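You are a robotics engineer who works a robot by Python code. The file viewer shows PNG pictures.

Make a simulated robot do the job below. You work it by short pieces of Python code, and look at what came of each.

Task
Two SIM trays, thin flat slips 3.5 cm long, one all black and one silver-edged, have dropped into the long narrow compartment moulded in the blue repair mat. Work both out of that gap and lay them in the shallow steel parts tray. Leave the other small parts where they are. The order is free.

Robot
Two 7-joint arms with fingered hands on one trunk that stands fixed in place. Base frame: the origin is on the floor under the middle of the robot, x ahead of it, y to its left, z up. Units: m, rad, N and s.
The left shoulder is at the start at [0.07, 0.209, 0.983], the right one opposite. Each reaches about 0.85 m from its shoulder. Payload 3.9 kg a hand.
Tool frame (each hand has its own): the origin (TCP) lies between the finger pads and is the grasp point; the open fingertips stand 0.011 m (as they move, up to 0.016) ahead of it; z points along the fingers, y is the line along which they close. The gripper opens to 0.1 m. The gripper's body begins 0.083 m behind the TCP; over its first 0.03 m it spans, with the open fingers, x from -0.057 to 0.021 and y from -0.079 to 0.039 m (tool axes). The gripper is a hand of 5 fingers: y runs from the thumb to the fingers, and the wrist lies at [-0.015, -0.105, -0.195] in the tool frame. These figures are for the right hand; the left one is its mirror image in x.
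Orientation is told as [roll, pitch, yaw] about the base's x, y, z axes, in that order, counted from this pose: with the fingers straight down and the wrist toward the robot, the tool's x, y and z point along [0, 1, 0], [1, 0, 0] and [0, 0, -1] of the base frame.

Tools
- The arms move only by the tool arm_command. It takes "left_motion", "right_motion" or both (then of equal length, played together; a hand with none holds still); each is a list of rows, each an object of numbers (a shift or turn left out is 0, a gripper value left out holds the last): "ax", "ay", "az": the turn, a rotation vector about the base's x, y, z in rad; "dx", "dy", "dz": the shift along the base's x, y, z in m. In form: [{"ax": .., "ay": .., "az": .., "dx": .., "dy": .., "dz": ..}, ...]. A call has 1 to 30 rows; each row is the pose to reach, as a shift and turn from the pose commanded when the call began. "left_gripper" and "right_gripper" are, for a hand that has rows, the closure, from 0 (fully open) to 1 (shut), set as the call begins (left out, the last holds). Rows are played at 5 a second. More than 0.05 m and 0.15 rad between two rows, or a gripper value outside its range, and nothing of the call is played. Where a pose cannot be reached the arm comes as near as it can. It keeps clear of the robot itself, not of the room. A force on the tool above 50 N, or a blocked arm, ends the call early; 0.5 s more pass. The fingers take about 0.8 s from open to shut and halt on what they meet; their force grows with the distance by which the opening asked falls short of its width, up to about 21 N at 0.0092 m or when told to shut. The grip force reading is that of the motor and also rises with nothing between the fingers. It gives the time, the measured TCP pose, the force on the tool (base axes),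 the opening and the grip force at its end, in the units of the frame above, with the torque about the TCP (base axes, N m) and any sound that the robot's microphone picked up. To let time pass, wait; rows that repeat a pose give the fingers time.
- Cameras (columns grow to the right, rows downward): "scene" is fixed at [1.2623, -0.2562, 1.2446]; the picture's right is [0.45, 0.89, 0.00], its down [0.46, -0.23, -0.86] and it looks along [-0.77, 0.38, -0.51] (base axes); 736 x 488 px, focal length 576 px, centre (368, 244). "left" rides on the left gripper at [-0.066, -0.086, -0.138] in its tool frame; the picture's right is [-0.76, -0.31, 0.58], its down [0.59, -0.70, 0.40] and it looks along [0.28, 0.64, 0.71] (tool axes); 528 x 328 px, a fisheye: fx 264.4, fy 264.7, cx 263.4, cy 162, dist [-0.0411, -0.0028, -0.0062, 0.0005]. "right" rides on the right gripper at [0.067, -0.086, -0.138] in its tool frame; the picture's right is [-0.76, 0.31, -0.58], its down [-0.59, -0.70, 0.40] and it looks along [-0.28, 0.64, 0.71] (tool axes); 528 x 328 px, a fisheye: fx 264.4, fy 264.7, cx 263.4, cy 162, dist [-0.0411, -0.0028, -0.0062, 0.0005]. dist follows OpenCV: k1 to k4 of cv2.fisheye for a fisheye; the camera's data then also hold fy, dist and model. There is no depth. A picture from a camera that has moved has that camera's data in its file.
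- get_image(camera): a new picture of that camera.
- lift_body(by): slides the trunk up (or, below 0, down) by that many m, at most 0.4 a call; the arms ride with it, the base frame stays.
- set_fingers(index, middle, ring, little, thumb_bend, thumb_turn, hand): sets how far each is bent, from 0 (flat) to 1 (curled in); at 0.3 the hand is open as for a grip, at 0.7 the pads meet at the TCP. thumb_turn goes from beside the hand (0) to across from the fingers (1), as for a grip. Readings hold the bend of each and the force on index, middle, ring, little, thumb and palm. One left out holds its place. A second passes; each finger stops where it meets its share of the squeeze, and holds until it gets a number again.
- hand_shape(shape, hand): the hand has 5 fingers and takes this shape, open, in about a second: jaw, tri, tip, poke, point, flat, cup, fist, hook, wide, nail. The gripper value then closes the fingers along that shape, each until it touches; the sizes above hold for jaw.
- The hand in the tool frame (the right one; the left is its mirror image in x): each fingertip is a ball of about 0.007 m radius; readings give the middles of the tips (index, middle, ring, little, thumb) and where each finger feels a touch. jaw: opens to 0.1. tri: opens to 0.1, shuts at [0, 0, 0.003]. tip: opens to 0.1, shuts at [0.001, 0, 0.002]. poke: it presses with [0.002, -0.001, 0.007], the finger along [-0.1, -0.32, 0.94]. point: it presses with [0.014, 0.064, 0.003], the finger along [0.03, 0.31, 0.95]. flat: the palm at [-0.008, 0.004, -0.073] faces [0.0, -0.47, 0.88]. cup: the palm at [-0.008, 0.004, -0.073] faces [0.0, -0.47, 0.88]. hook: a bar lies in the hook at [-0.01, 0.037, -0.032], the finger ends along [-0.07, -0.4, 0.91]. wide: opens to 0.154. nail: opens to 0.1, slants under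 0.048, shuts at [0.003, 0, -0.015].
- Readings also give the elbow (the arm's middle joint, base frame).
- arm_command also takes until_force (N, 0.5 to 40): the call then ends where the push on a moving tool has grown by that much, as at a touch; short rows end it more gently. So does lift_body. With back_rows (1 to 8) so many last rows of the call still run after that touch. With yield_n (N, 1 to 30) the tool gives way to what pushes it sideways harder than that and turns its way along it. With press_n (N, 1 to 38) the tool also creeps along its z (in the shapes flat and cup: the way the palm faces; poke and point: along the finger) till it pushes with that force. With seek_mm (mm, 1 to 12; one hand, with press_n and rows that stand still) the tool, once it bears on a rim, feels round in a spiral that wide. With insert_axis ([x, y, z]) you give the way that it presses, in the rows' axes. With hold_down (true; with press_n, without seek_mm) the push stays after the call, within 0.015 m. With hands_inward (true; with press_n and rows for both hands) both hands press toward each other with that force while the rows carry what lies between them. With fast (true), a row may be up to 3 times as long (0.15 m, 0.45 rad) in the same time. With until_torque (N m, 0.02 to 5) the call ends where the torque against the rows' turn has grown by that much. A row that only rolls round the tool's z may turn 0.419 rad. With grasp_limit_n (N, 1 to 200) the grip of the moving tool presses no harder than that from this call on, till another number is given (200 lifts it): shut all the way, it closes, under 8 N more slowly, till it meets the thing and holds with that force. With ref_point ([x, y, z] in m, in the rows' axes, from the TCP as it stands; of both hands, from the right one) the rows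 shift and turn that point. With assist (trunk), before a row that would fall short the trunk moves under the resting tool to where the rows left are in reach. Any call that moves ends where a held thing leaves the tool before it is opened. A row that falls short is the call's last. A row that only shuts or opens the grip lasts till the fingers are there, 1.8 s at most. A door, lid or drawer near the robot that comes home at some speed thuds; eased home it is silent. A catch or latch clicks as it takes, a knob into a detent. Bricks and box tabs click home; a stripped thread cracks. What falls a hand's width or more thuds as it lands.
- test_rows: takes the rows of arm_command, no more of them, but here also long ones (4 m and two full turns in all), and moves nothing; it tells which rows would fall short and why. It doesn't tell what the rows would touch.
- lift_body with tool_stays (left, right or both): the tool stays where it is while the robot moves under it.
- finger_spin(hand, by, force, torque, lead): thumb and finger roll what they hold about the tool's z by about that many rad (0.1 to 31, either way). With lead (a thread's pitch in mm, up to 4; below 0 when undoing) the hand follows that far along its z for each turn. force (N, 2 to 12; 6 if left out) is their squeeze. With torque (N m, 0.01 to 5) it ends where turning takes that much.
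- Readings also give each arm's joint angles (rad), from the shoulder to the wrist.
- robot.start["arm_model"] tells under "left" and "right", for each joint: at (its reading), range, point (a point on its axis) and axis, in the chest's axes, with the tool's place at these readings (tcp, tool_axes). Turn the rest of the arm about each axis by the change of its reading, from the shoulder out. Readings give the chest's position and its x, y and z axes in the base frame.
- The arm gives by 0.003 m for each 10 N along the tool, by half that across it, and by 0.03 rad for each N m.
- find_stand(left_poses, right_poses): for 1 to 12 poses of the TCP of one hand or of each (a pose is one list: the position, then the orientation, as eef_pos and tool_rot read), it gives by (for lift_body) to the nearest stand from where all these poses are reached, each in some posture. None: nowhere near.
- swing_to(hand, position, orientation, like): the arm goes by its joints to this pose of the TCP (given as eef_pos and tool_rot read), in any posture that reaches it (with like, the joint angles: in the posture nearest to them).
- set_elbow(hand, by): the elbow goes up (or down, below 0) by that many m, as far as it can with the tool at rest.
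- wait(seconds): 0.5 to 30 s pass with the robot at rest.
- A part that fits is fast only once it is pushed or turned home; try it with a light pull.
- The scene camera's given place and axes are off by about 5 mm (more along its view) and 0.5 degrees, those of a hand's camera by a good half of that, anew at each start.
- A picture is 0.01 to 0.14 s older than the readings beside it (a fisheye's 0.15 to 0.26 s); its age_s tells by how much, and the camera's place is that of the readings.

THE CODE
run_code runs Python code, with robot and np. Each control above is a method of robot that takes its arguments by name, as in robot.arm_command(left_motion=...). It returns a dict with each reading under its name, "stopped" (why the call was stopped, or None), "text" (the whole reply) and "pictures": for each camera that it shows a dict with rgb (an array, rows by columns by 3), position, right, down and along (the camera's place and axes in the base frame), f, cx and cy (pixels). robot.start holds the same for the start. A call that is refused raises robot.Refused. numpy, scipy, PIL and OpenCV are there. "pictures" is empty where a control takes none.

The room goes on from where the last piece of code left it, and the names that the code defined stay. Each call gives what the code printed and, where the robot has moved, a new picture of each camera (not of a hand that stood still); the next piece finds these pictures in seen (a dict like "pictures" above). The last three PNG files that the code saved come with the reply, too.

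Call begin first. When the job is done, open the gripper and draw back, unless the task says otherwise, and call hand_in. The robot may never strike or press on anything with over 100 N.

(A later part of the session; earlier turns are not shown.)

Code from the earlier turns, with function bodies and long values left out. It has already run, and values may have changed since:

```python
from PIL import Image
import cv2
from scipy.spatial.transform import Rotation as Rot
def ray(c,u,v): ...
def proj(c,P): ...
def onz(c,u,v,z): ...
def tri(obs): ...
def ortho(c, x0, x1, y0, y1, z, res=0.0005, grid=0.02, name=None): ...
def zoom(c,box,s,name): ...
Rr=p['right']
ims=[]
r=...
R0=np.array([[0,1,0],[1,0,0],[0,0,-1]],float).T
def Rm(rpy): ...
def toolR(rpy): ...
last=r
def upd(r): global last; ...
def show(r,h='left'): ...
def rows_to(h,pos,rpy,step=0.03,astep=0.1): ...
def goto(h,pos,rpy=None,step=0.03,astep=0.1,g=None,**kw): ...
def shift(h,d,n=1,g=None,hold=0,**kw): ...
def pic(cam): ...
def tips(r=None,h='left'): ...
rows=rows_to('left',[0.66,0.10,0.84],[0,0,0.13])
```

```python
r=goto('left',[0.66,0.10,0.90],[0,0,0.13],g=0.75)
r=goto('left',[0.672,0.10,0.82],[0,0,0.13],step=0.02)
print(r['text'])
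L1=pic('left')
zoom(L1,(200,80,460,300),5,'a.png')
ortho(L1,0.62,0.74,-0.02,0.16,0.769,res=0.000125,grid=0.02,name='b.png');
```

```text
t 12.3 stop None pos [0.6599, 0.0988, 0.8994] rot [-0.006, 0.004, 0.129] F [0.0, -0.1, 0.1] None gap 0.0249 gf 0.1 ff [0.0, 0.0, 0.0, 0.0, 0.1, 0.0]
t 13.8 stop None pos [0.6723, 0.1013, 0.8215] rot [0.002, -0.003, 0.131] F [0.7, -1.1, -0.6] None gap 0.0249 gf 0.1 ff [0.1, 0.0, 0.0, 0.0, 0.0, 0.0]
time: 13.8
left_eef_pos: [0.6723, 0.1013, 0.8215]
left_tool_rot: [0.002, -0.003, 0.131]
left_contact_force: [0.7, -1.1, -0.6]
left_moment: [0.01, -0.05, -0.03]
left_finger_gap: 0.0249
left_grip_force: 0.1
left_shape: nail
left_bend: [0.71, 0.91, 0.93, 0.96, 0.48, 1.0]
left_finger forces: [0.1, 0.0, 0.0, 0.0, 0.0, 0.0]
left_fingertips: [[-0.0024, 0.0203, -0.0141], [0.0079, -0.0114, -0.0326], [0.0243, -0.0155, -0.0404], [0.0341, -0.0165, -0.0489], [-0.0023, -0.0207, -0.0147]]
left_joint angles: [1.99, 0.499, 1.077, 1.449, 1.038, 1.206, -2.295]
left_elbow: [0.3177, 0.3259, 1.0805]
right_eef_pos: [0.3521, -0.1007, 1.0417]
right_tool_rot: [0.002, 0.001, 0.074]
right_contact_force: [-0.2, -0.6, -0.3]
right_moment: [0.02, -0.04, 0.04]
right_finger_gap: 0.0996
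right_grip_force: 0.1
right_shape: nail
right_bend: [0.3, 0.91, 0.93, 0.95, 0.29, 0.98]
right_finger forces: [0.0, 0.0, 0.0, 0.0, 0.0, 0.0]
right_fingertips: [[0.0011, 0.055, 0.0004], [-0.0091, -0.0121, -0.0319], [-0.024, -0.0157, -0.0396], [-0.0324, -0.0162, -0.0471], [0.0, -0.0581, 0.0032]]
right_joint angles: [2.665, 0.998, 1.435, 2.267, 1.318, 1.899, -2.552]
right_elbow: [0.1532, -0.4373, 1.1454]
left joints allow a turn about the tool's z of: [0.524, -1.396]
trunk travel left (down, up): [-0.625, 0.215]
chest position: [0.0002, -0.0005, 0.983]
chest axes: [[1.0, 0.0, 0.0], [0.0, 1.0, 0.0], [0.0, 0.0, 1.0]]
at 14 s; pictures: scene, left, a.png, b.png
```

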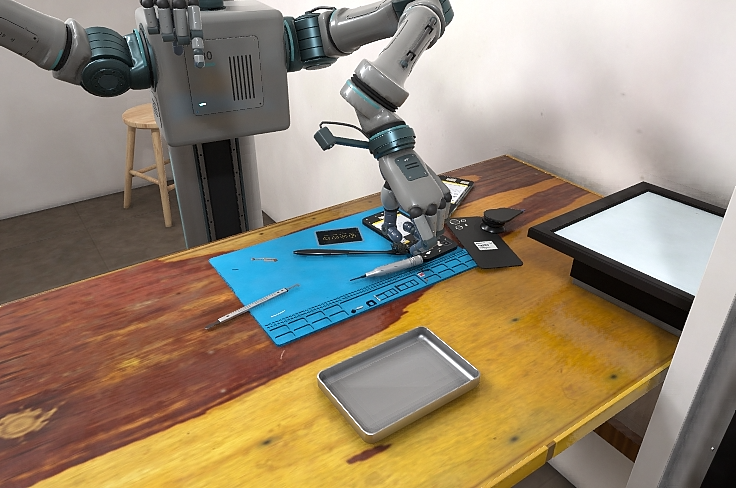

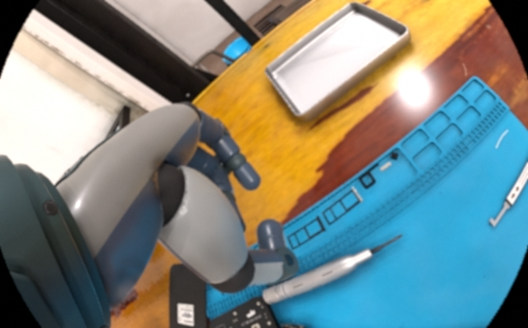

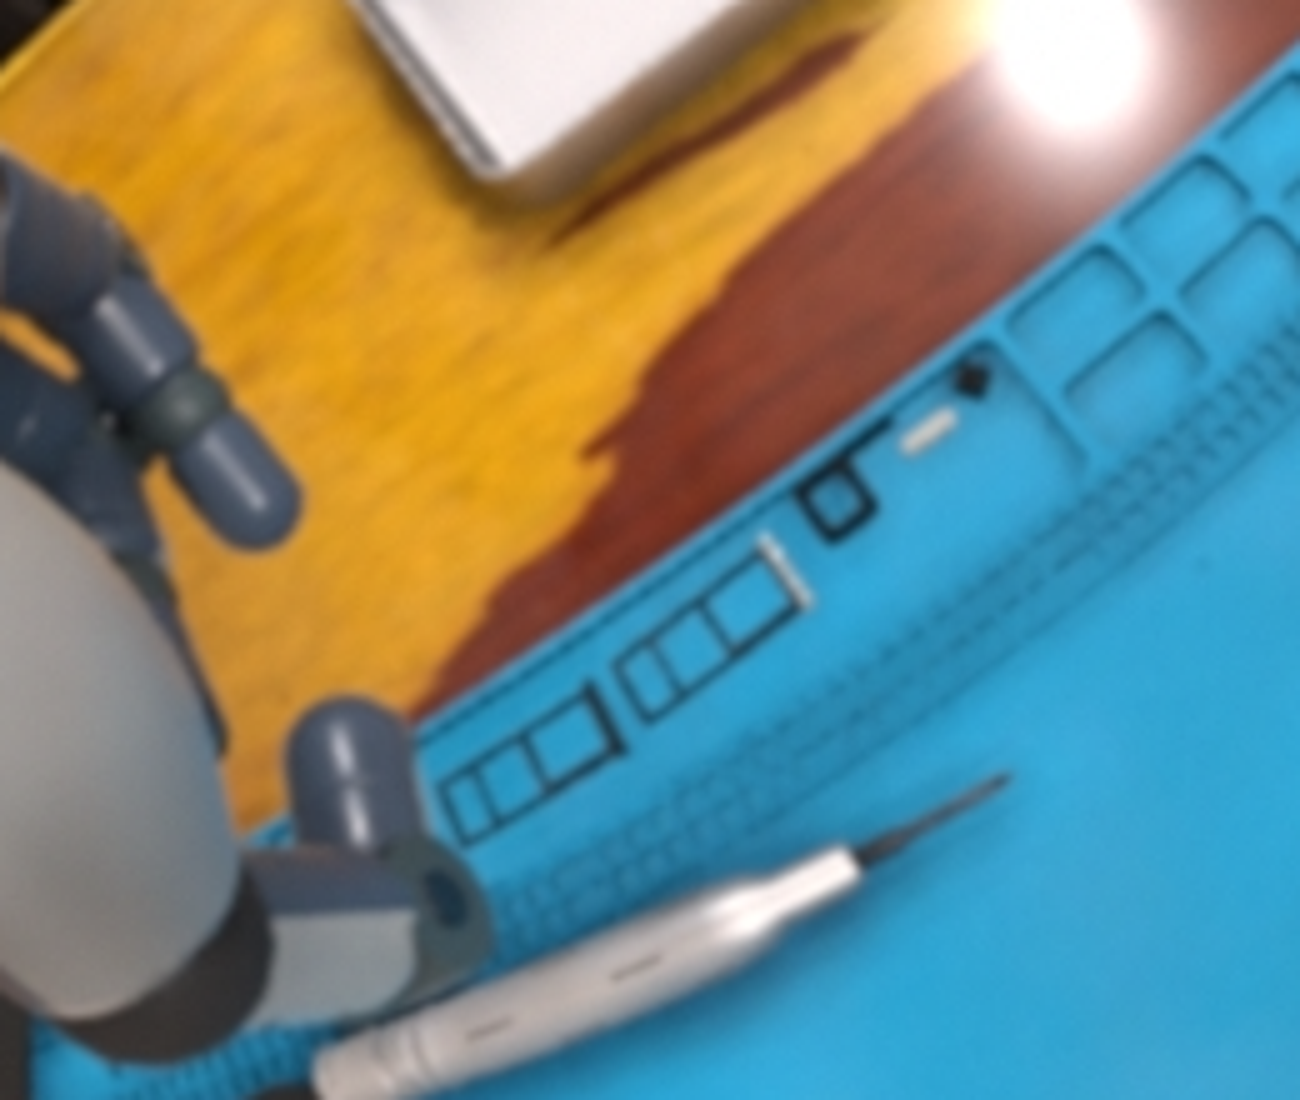

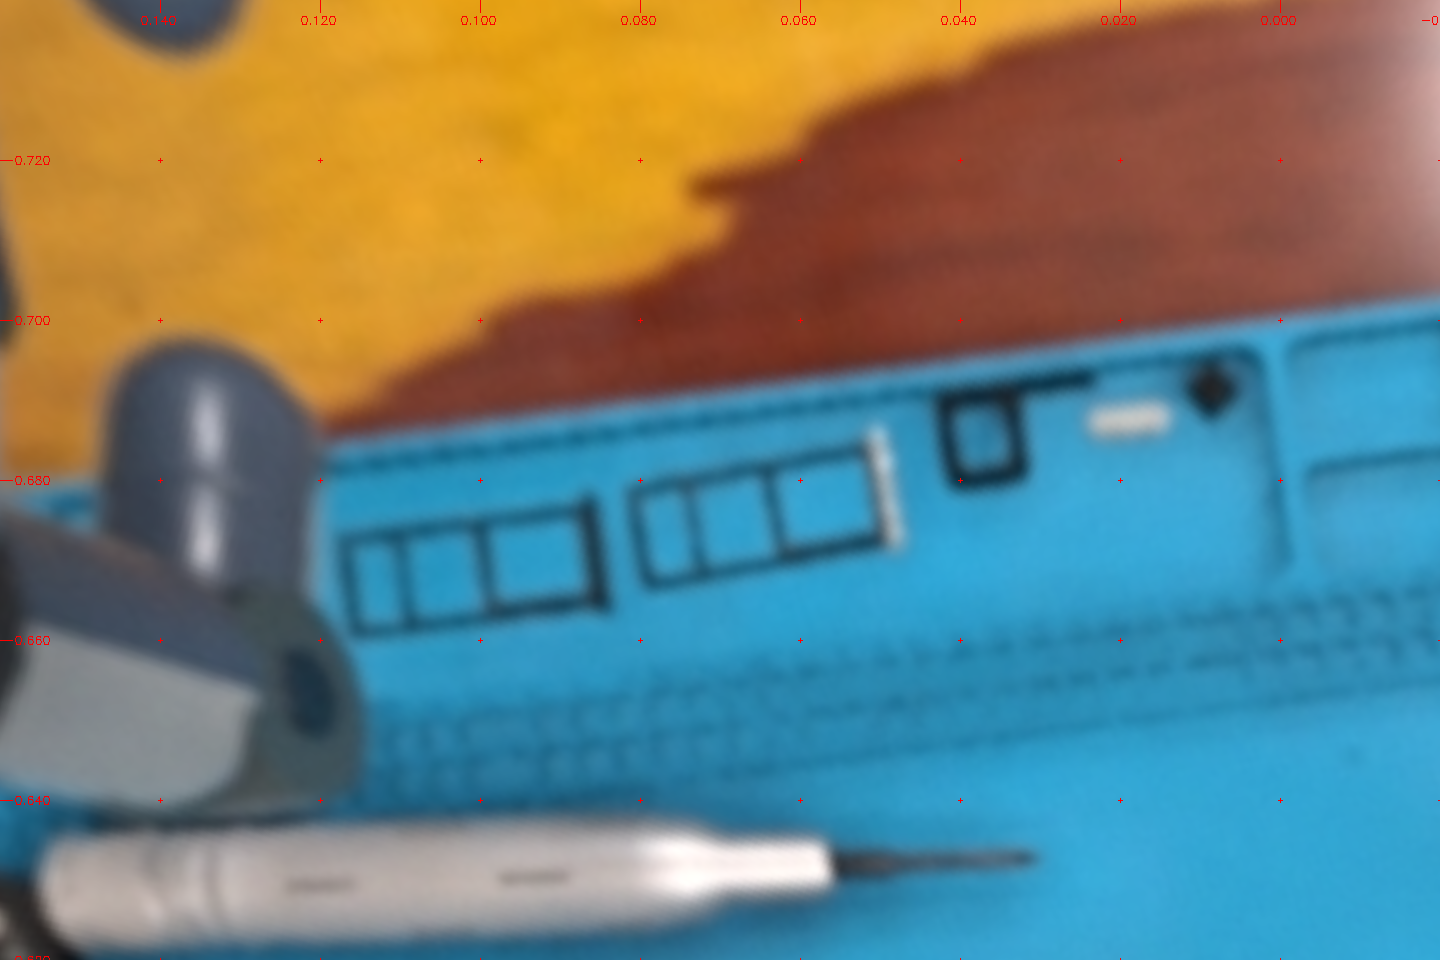

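```python
S1=pic('scene')
zoom(S1,(350,170,480,310),8,'a.png')
camR_p=np.array([0.067,-0.086,-0.138]);camR_ax=np.array([[-0.76,0.31,-0.58],[-0.59,-0.70,0.40],[-0.28,0.64,0.71]])
def camR(pos,rpy):
    R=toolR(rpy);c=dict(Rr);c['position']=np.array(pos)+R@camR_p;c['right'],c['down'],c['along']=[R@a for a in camR_ax];return c
for pos,rpy in [([0.72,-0.10,0.86],[0,-0.7,0.7]),([0.70,-0.08,0.85],[0,-0.8,0.8]),([0.72,-0.06,0.85],[-0.3,-0.8,0.7]),([0.72,-0.06,0.85],[0.3,-0.8,0.7])]:
    c=camR(pos,rpy)
    print(pos,rpy,np.round(c['position'],3),proj(c,[[0.67,0.10,0.77],[0.67,0.10,0.84]]).round(),'wrist',(np.array(pos)+toolR(rpy)@[-0.015,-0.105,-0.195]).round(3))
    print(robot.test_rows(right_motion=rows_to('right',pos,rpy))['text'])
```

```text
[0.72, -0.1, 0.86] [0, -0.7, 0.7] [ 0.559 -0.148  0.91 ] [[ 65. 132.]
 [ 94.  77.]] wrist [ 0.572 -0.244  0.942]
every row is in reach
right fingertips at the last pose, as now bent (base frame): [[0.751, -0.072, 0.895], [0.702, -0.126, 0.876], [0.706, -0.143, 0.88], [0.708, -0.153, 0.886], [0.687, -0.128, 0.82]]
[0.7, -0.08, 0.85] [0, -0.8, 0.8] [ 0.541 -0.147  0.884] [[ 91. 151.]
 [124.  97.]] wrist [ 0.562 -0.243  0.911]
every row is in reach
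right fingertips at the last pose, as now bent (base frame): [[0.725, -0.052, 0.889], [0.684, -0.109, 0.863], [0.689, -0.126, 0.866], [0.691, -0.136, 0.871], [0.673, -0.108, 0.806]]
[0.72, -0.06, 0.85] [-0.3, -0.8, 0.7] [ 0.545 -0.07   0.866] [[ 49. 111.]
 [106.  46.]] wrist [ 0.532 -0.162  0.908]
every row is in reach
right fingertips at the last pose, as now bent (base frame): [[0.748, -0.035, 0.889], [0.694, -0.08, 0.864], [0.693, -0.097, 0.87], [0.691, -0.106, 0.877], [0.691, -0.086, 0.806]]
[0.72, -0.06, 0.85] [0.3, -0.8, 0.7] [ 0.576 -0.151  0.894] [[ 94. 191.]
 [115. 130.]] wrist [ 0.611 -0.246  0.901]
right hand would fall short: row 11, 12, 13, 14 (row 11: joint 7 at its end (1 is at the shoulder); short by 0.006 m and 0.017 rad; another posture of the arm reaches the last pose; with assist the robot looks for a place from which the rows are in reach)
right fingertips at the last pose, as now bent (base frame): [[0.748, -0.035, 0.889], [0.709, -0.092, 0.86], [0.716, -0.108, 0.86], [0.72, -0.119, 0.863], [0.689, -0.084, 0.806]]
at 14 s; pictures: scene, a.png
```

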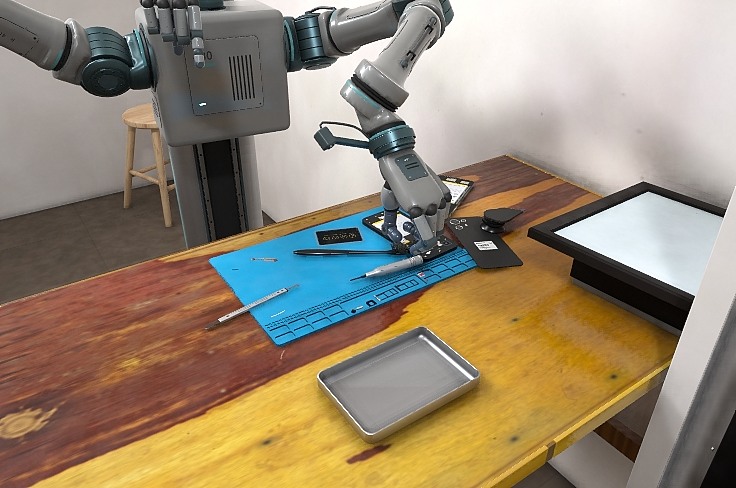

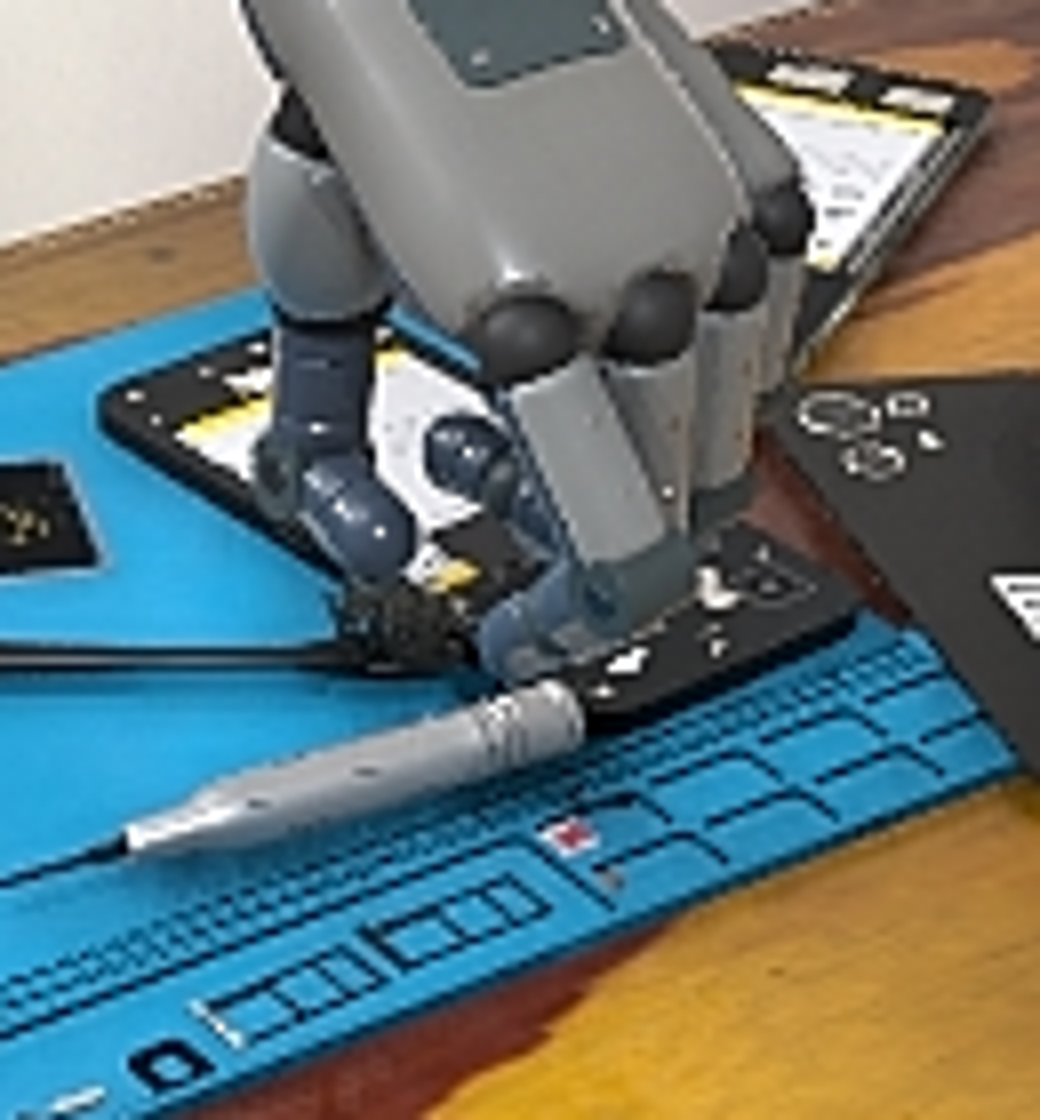

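```python
P,e=tri([(S1,384,229.75),(L1,289,260)])
print('thumb IP in tool',((P-last['left_eef_pos'])@toolR(last['left_tool_rot'])).round(4),e)
r=goto('left',[0.65,0.11,0.90],[0,0,0.13])
r=goto('left',[0.55,0.12,0.98],[0,0,-0.4])
rows=rows_to('right',[0.647,0.02,0.961],[0,-0.8,0.8])
print(robot.test_rows(right_motion=rows)['text'])
r=goto('right',[0.58,-0.12,0.98],[0,-0.6,0.5])
r=goto('right',[0.647,0.02,0.961],[0,-0.8,0.8])
R1=pic('right');print(R1['position'])
zoom(R1,(0,0,260,260),5,'a.png')
```

```text
thumb IP in tool [-0.0117 -0.0435 -0.0217] [array([-0.4,  0.2]), array([-1.3,  0.2])]
t 14.9 stop None pos [0.6481, 0.1096, 0.9003] rot [0.001, -0.005, 0.133] F [-0.1, 0.3, -0.3] None gap 0.0249 gf 0.1 ff [0.0, 0.0, 0.1, 0.0, 0.1, 0.0]
t 16.5 stop None pos [0.5511, 0.1201, 0.9783] rot [0.002, 0.005, -0.401] F [-0.1, 0.1, 0.6] None gap 0.0249 gf 0.1 ff [0.1, 0.0, 0.0, 0.0, 0.0, 0.1]
every row is in reach
right fingertips at the last pose, as now bent (base frame): [[0.672, 0.048, 1.0], [0.631, -0.009, 0.974], [0.636, -0.025, 0.977], [0.638, -0.036, 0.983], [0.62, -0.007, 0.917]]
t 18.5 stop None pos [0.5787, -0.1207, 0.9802] rot [-0.001, -0.599, 0.505] F [-0.2, -0.1, -0.1] None gap 0.0996 gf 0.1 ff [0.0, 0.0, 0.1, 0.1, 0.1, 0.0]
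t 20.1 stop None pos [0.6479, 0.0208, 0.9609] rot [0.005, -0.799, 0.792] F [-0.2, 0.7, 0.2] None gap 0.0996 gf 0.0 ff [0.0, 0.1, 0.1, 0.0, 0.1, 0.1]
[ 0.4889 -0.0452  0.9959]
at 20 s; pictures: scene, right, left, a.png
```

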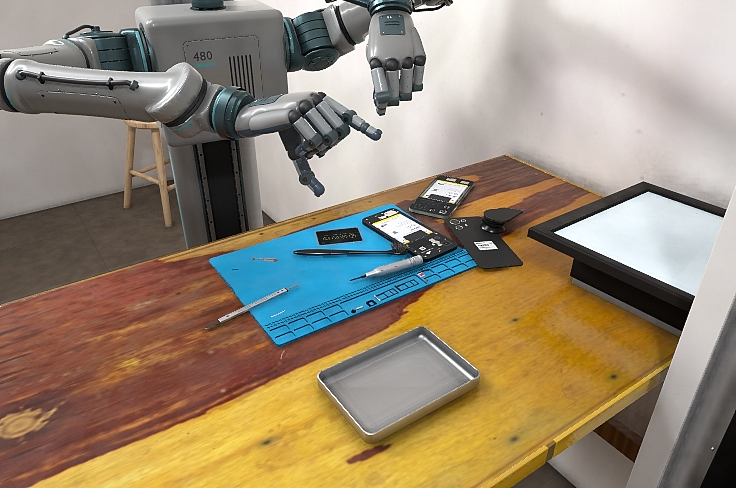

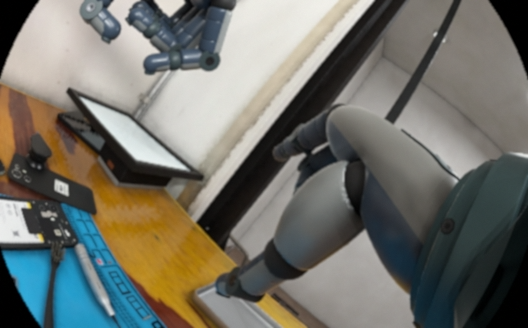

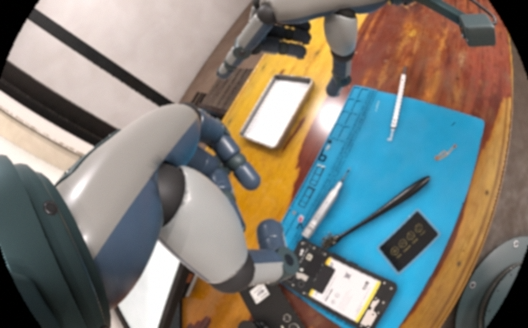

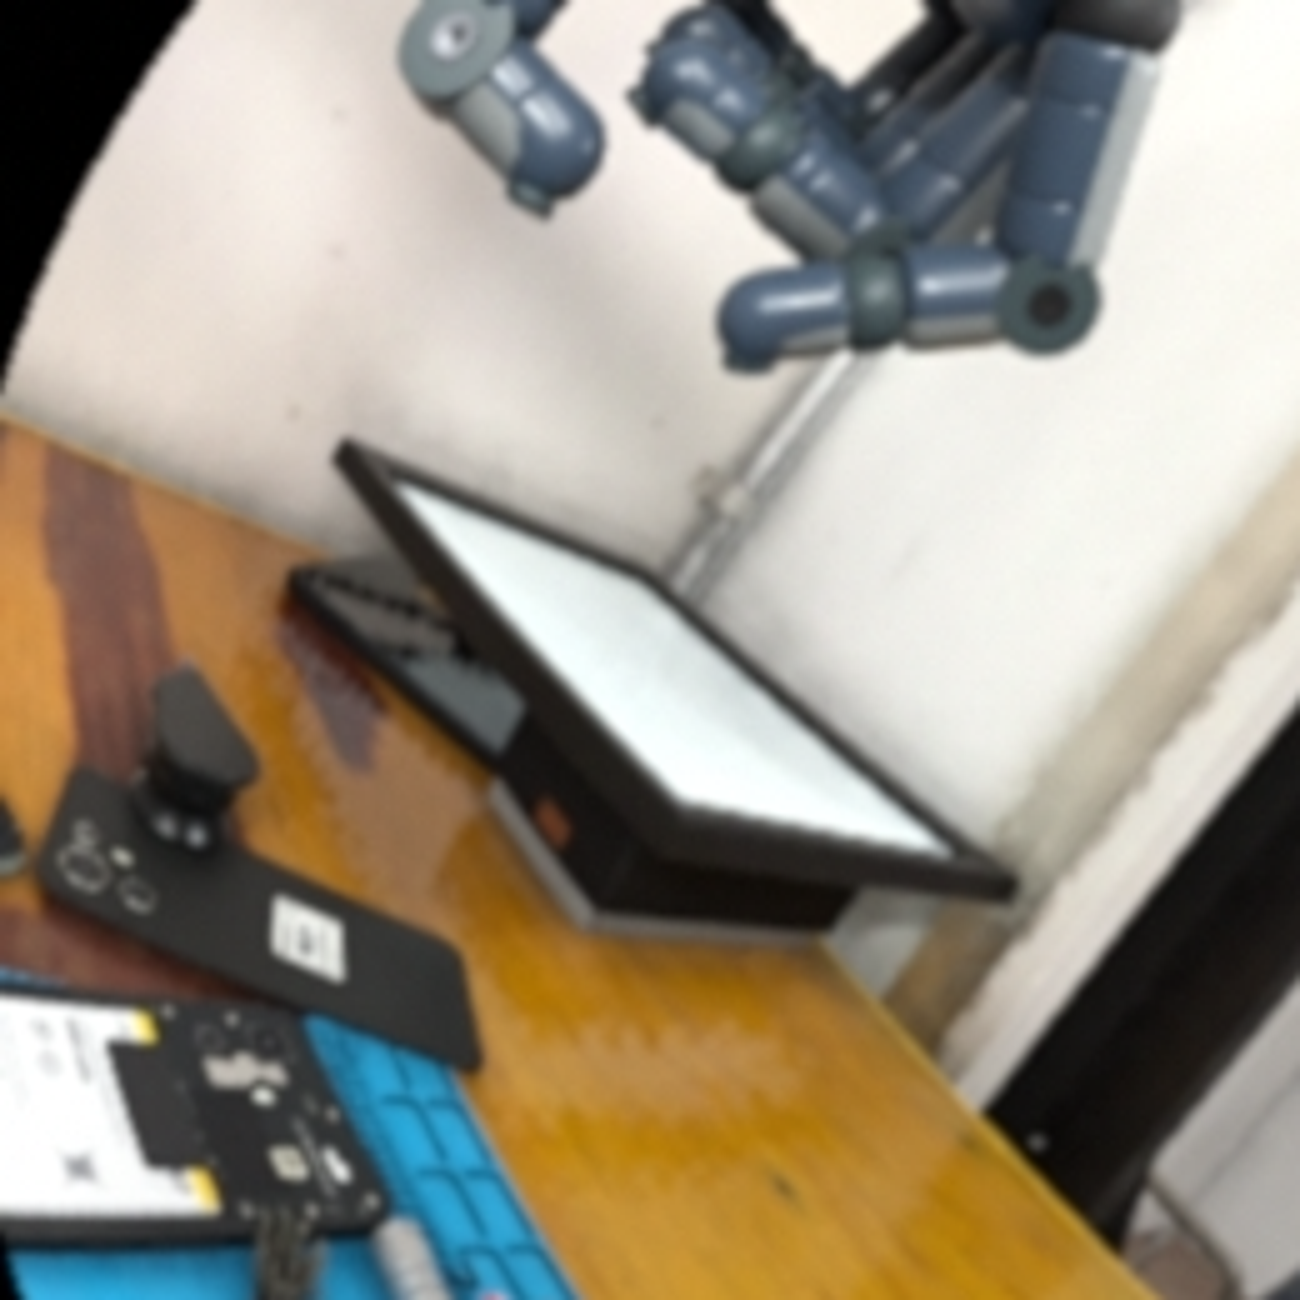

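```python
def profile(c,r,res=0.0001,y0=-0.07,y1=0.07,z0=-0.045,z1=0.005,x=-0.002):
    R=toolR(r['left_tool_rot']);p0=np.array(r['left_eef_pos'])
    ys=np.arange(y0,y1,res);zs=np.arange(z0,z1,res)
    Z,Y=np.meshgrid(zs,ys,indexing='ij')
    P=p0+np.stack([np.full_like(Y,x),Y,Z],-1)@R.T
    uv=proj(c,P).astype(np.float32)
    o=cv2.remap(np.ascontiguousarray(c['rgb']),uv[...,0],uv[...,1],cv2.INTER_CUBIC)
    for z in np.arange(-0.04,0.005,0.01):
        rr=int(round((z-z0)/res));cv2.putText(o,'%.0f'%(z*1000),(2,rr+4),0,0.5,(255,0,0),1)
        for y in np.arange(-0.06,0.07,0.01):
            cc=int(round((y-y0)/res));cv2.drawMarker(o,(cc,rr),(255,0,0),cv2.MARKER_CROSS,6,1)
            cv2.putText(o,'%.0f'%(y*1000),(cc-12,14),0,0.5,(255,0,0),1)
    for i in (0,4):
        t=r['left_fingertips'][i];cv2.circle(o,(int((t[1]-y0)/res),int((t[2]-z0)/res)),int(0.007/res),(0,255,0),1)
    return o
r=goto('left',[0.55,0.095,0.975],[0,0,-0.4])
os_=[]
for g in (0.75,0.86):
    r=shift('left',[0,0,0],g=g,hold=2)
    c=pic('right');os_.append(profile(c,r));print(r['left_fingertips'])
Image.fromarray(np.vstack(os_)).save('a.png')
```

```text
t 20.7 stop None pos [0.5501, 0.0949, 0.9755] rot [0.001, -0.002, -0.401] F [0.5, -0.2, 0.5] None gap 0.0249 gf 0.0 ff [0.0, 0.1, 0.1, 0.0, 0.1, 0.1]
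t 21.4 stop None pos [0.5502, 0.0954, 0.9753] rot [0.0, -0.002, -0.401] F [-0.4, 0.3, -0.4] [-0.09, -0.02, 0.33] gap 0.0249 gf 0.1 ff [0.1, 0.1, 0.0, 0.0, 0.1, 0.0]
[[-0.0024, 0.0203, -0.0141], [0.0079, -0.0114, -0.0326], [0.0243, -0.0155, -0.0404], [0.0341, -0.0165, -0.0489], [-0.0023, -0.0207, -0.0147]]
t 22.8 stop None pos [0.5497, 0.0955, 0.9758] rot [0.0, -0.002, -0.401] F [0.0, 0.7, 0.5] [-0.14, 0.11, -0.09] gap 0.0138 gf 0.1 ff [0.0, 0.1, 0.0, 0.0, 0.0, 0.0]
[[-0.0037, 0.0141, -0.0137], [0.0082, -0.0121, -0.0309], [0.0241, -0.0175, -0.0404], [0.0335, -0.0161, -0.0485], [-0.0026, -0.0151, -0.0148]]
at 23 s; pictures: scene, left, a.png
```

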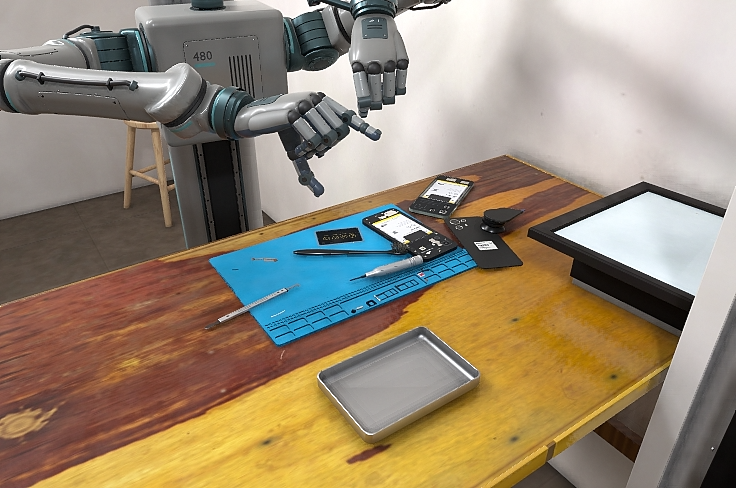

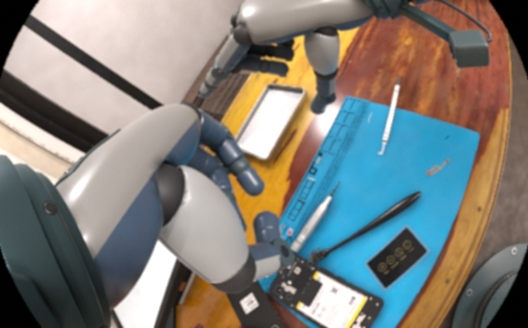

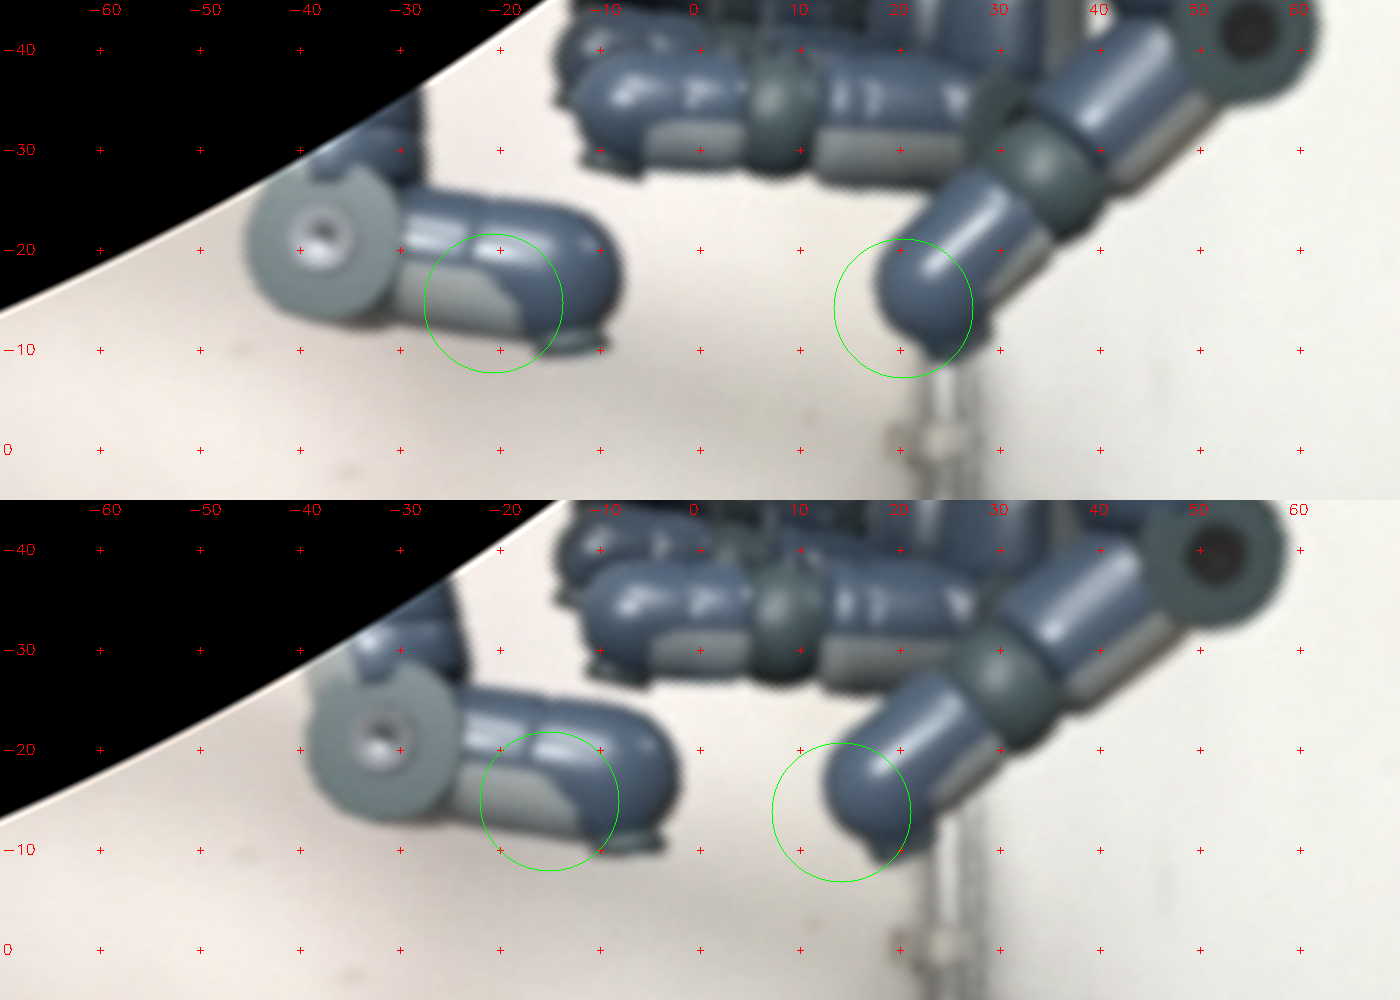

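```python
r=goto('right',[0.58,-0.14,0.98],[0,-0.6,0.5])
r=goto('right',[0.50,-0.28,0.98],[0,-0.5,0.3])
r=upd(robot.hand_shape(shape='poke',hand='left'));print(r['left_fingertips'])
r=goto('left',[0.66,0.03,0.88],[0,0,0.13])
r=goto('left',[0.67,0.02,0.81],[0,0,0.13],step=0.02)
r=shift('left',[0,0,0],hold=2)
L2=pic('left');r2=r
print(tips().round(4),r['left_fingertips'])
ortho(L2,0.62,0.74,-0.08,0.12,0.768,res=0.000125,grid=0.02,name='b.png');
```

```text
t 24.5 stop None pos [0.5795, -0.1391, 0.9763] rot [0.005, -0.605, 0.506] F [0.7, 0.2, -0.7] None gap 0.0996 gf 0.0 ff [0.0, 0.1, 0.0, 0.1, 0.1, 0.0]
t 26.5 stop None pos [0.5012, -0.2811, 0.982] rot [-0.005, -0.495, 0.303] F [-0.8, -0.2, 0.4] None gap 0.0996 gf 0.1 ff [0.0, 0.0, 0.0, 0.1, 0.0, 0.0]
[[-0.003, 0.0034, -0.0007], [0.009, -0.0064, -0.025], [0.0242, -0.0148, -0.0364], [0.036, -0.0126, -0.0419], [-0.0103, 0.0013, -0.0366]]
t 29.8 stop None pos [0.6597, 0.0304, 0.8818] rot [-0.004, 0.004, 0.126] F [0.0, 0.9, 0.2] None gap 0.0003 gf 0.0 ff [0.0, 0.0, 0.0, 0.1, 0.0, 0.0]
t 31.1 stop None pos [0.6705, 0.0174, 0.8094] rot [0.003, -0.001, 0.124] F [-0.2, -0.6, -0.2] None gap 0.0003 gf 0.1 ff [0.0, 0.0, 0.1, 0.0, 0.0, 0.0]
t 31.7 stop None pos [0.6703, 0.0174, 0.8095] rot [0.003, -0.001, 0.124] F [-0.1, -0.7, -0.1] [0.03, 0.15, 0.05] gap 0.0003 gf 0.0 ff [0.0, 0.0, 0.0, 0.1, 0.0, 0.0]
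[[0.6733 0.015  0.8092]
 [0.6584 0.0252 0.8416]
 [0.6497 0.0391 0.8512]
 [0.6503 0.0497 0.8572]
 [0.6685 0.0099 0.8482]] [[-0.0028, 0.0027, 0.0003], [0.0093, -0.0108, -0.0321], [0.0242, -0.0177, -0.0416], [0.0347, -0.0158, -0.0476], [-0.0071, -0.0027, -0.0387]]
at 32 s; pictures: scene, right, left, b.png
```

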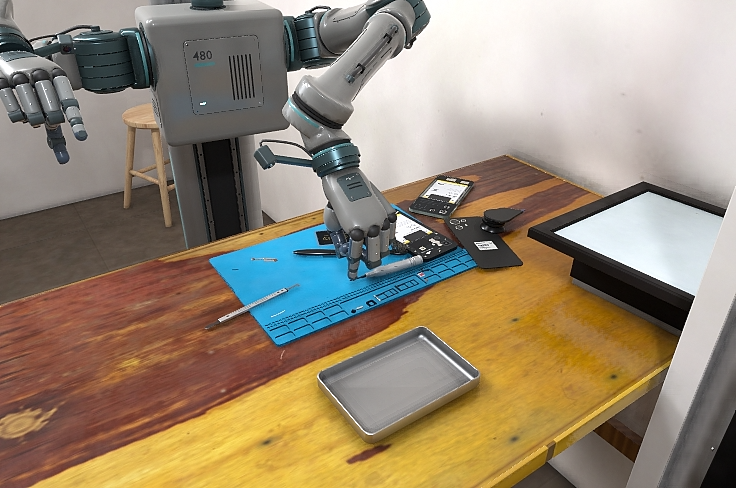

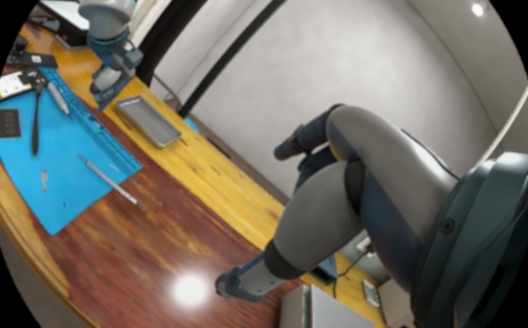

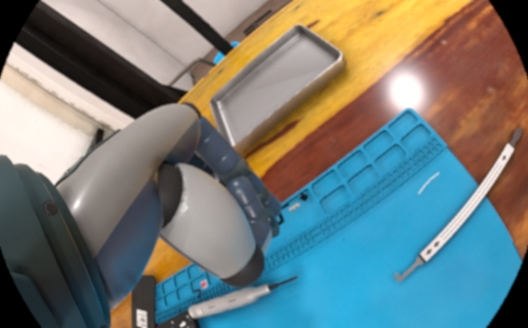

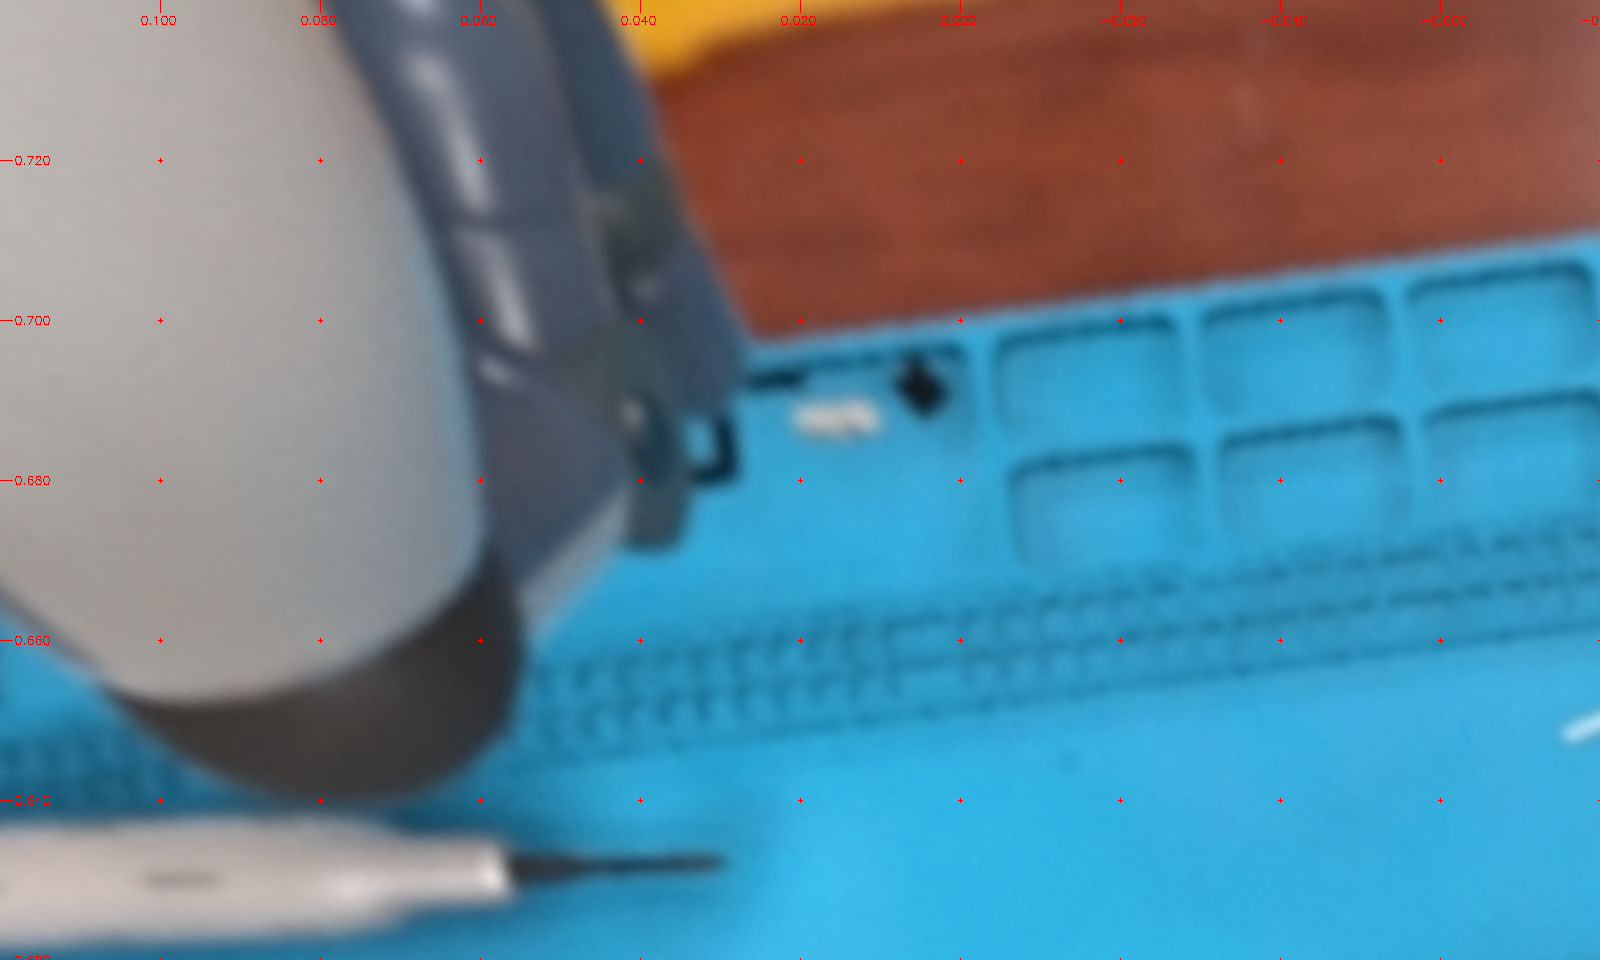

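```python
def probe(h='left',dz=0.0006,n=30,F=1.5):
    rows=[dict(dz=-dz*(i+1)) for i in range(n)]
    r=upd(robot.arm_command(**{h+'_motion':rows},until_force=F));show(r,h);return r
def still(h='left',n=4):
    r=upd(robot.arm_command(**{h+'_motion':[{}]*n}));show(r,h);return r
r=shift('left',[0.0,0,-0.025],n=4)
r=probe(dz=0.0008)
r=still();print(tips()[0].round(4));print(r['text'])
```

```text
t 33.0 stop None pos [0.6713, 0.0199, 0.7833] rot [0.003, -0.001, 0.124] F [-0.7, -0.4, -0.6] None gap 0.0003 gf 0.1 ff [0.0, 0.1, 0.0, 0.0, 0.0, 0.0]
t 37.5 stop stopped in row 20 (left hand): the force on the tool changed by as much as was asked; the commanded pose now lies on the row's line, as far along as the tool got pos [0.6718, 0.0195, 0.7705] rot [0.003, -0.001, 0.124] F [-0.3, 0.3, 0.6] None gap 0.0003 gf 0.0 ff [0.5, 0.0, 0.1, 0.0, 0.0, 0.0]
t 38.3 stop None pos [0.6719, 0.0194, 0.7705] rot [0.003, -0.001, 0.124] F [0.4, -0.2, 0.3] [-0.22, -0.22, 0.21] gap 0.0003 gf 0.0 ff [0.4, 0.0, 0.0, 0.0, 0.0, 0.0]
[0.6749 0.017  0.7702]
time: 38.3
left_eef_pos: [0.6719, 0.0194, 0.7705]
left_tool_rot: [0.003, -0.001, 0.124]
left_contact_force: [0.4, -0.2, 0.3]
left_mean force: [-0.22, -0.22, 0.21]
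left_moment: [0.01, 0.03, 0.02]
left_finger_gap: 0.0003
left_grip_force: 0.0
left_shape: poke
left_bend: [0.72, 0.91, 0.94, 0.95, 1.0, 1.0]
left_finger forces: [0.4, 0.0, 0.0, 0.0, 0.0, 0.0]
left_fingertips: [[-0.0028, 0.0027, 0.0003], [0.0093, -0.0108, -0.0321], [0.0242, -0.0177, -0.0416], [0.0347, -0.0158, -0.0476], [-0.0071, -0.0027, -0.0387]]
left_joint angles: [1.892, 0.264, 1.049, 1.325, 1.011, 1.171, -2.128]
left_elbow: [0.3426, 0.26, 1.0566]
right_eef_pos: [0.5009, -0.281, 0.9821]
right_tool_rot: [-0.003, -0.499, 0.302]
right_contact_force: [-0.1, -0.6, -0.2]
right_mean force: [0.35, 0.2, -0.26]
right_moment: [-0.01, 0.0, 0.0]
right_finger_gap: 0.0996
right_grip_force: 0.0
right_shape: nail
right_bend: [0.3, 0.91, 0.93, 0.95, 0.29, 0.98]
right_finger forces: [0.0, 0.0, 0.1, 0.0, 0.0, 0.0]
right_fingertips: [[0.0011, 0.055, 0.0004], [-0.0091, -0.0121, -0.0319], [-0.024, -0.0157, -0.0396], [-0.0324, -0.0162, -0.0471], [0.0, -0.0581, 0.0032]]
right_joint angles: [1.648, 1.751, 1.904, 2.281, 1.241, 0.922, -3.021]
right_elbow: [0.0454, -0.4968, 0.9902]
left joints allow a turn about the tool's z of: [0.698, -1.047]
trunk travel left (down, up): [-0.625, 0.215]
chest position: [-0.0004, 0.0017, 0.9827]
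chest axes: [[1.0, 0.0, 0.0], [0.0, 1.0, 0.0], [0.0, 0.0, 1.0]]
at 38 s; pictures: scene, left
```

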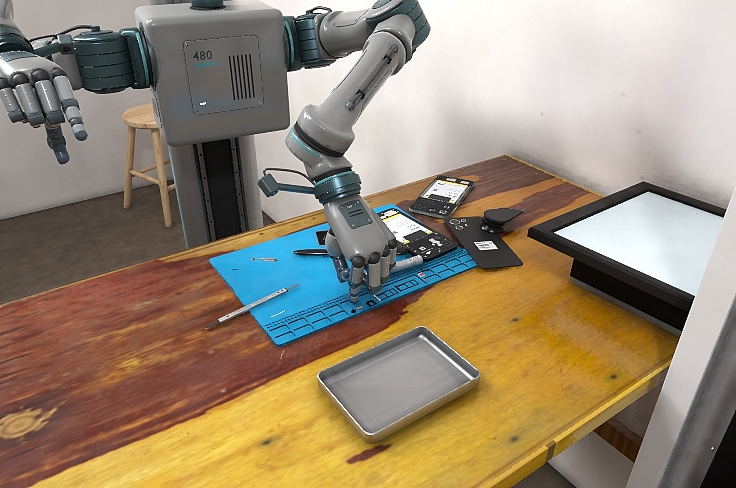

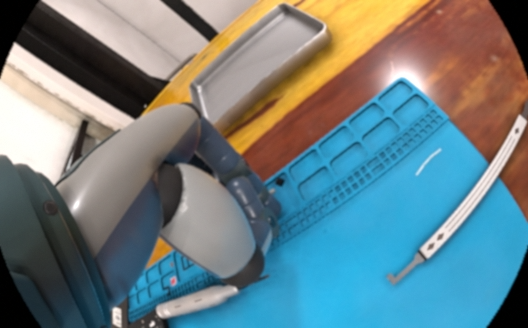

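```python
L3=pic('left');S3=pic('scene');r3=last
res={}
for nm,xy in [('strip',(0.654,0.015)),('mat',(0.625,0.0)),('table',(0.712,0.019))]:
    shift('left',[0,0,0.012],n=2)
    goto('left',[xy[0],xy[1],0.782],None,step=0.015)
    r=probe(dz=0.0007)
    r=still(n=3);print(nm,tips()[0].round(4))
    res[nm]=(r,pic('left'),pic('scene'))
shift('left',[0,0,0.03],n=3)
ortho(L3,0.62,0.74,-0.08,0.12,0.7645,res=0.000125,grid=0.02,name='b.png');
zoom(S3,(320,260,420,330),12,'a.png')
```

```text
t 39.0 stop None pos [0.6726, 0.0191, 0.7821] rot [0.001, -0.001, 0.124] F [-0.4, -0.7, -0.1] None gap 0.0003 gf 0.0 ff [0.0, 0.0, 0.0, 0.0, 0.1, 0.1]
t 39.9 stop None pos [0.653, 0.0153, 0.7822] rot [0.003, -0.002, 0.126] F [-0.1, 0.6, 0.9] None gap 0.0003 gf 0.0 ff [0.1, 0.0, 0.0, 0.1, 0.0, 0.0]
t 44.1 stop stopped in row 19 (left hand): the force on the tool changed by as much as was asked; the commanded pose now lies on the row's line, as far along as the tool got pos [0.6527, 0.0157, 0.7711] rot [0.003, -0.001, 0.124] F [-0.2, 0.1, 0.4] None gap 0.0003 gf 0.0 ff [0.5, 0.0, 0.0, 0.0, 0.0, 0.0]
t 44.7 stop None pos [0.6528, 0.0157, 0.7711] rot [0.003, -0.001, 0.124] F [0.4, 0.5, 0.2] [-0.06, 0.13, 0.58] gap 0.0003 gf 0.1 ff [0.4, 0.0, 0.0, 0.1, 0.0, 0.0]
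strip [0.6549 0.0133 0.7706]
t 45.4 stop None pos [0.6527, 0.0152, 0.7834] rot [0.003, -0.002, 0.124] F [0.0, 0.0, 0.4] None gap 0.0003 gf 0.0 ff [0.0, 0.1, 0.0, 0.1, 0.0, 0.0]
t 46.4 stop None pos [0.6244, -0.0003, 0.7826] rot [0.003, -0.002, 0.126] F [-0.2, -0.3, -0.4] None gap 0.0003 gf 0.1 ff [0.1, 0.0, 0.1, 0.0, 0.1, 0.1]
t 51.0 stop stopped in row 21 (left hand): the force on the tool changed by as much as was asked; the commanded pose now lies on the row's line, as far along as the tool got pos [0.6259, -0.0017, 0.7708] rot [0.003, -0.001, 0.124] F [1.0, -0.2, 0.5] None gap 0.0003 gf 0.1 ff [0.5, 0.0, 0.0, 0.1, 0.1, 0.1]
t 51.7 stop None pos [0.6259, -0.0017, 0.7708] rot [0.003, -0.001, 0.124] F [1.0, 1.1, 0.7] [0.01, 0.07, 0.49] gap 0.0003 gf 0.1 ff [0.5, 0.0, 0.1, 0.0, 0.0, 0.0]
mat [ 0.628  -0.0041  0.7703]
t 52.4 stop None pos [0.6243, 0.0001, 0.7826] rot [0.001, -0.002, 0.126] F [-0.3, 0.1, -0.7] None gap 0.0003 gf 0.1 ff [0.0, 0.1, 0.0, 0.1, 0.0, 0.0]
t 54.1 stop None pos [0.7131, 0.0182, 0.7807] rot [0.003, 0.001, 0.124] F [-0.1, -0.4, -0.2] None gap 0.0003 gf 0.0 ff [0.0, 0.0, 0.0, 0.0, 0.0, 0.0]
t 58.9 stop stopped in row 22 (left hand): the force on the tool changed by as much as was asked; the commanded pose now lies on the row's line, as far along as the tool got pos [0.7119, 0.0183, 0.7683] rot [0.003, -0.001, 0.124] F [0.3, -0.1, -0.1] None gap 0.0003 gf 0.0 ff [0.3, 0.1, 0.0, 0.0, 0.1, 0.1]
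t 59.9 stop None pos [0.7119, 0.0183, 0.7684] rot [0.003, -0.001, 0.124] F [0.4, 0.9, -0.2] [-0.16, -0.03, 0.22] gap 0.0003 gf 0.1 ff [0.3, 0.0, 0.0, 0.1, 0.0, 0.1]
table [0.714  0.0156 0.768 ]
t 60.9 stop None pos [0.713, 0.0191, 0.7975] rot [0.003, -0.002, 0.124] F [-0.4, 0.1, -0.8] None gap 0.0003 gf 0.0 ff [0.0, 0.0, 0.0, 0.0, 0.0, 0.0]
at 61 s; pictures: scene, left, b.png, a.png
```

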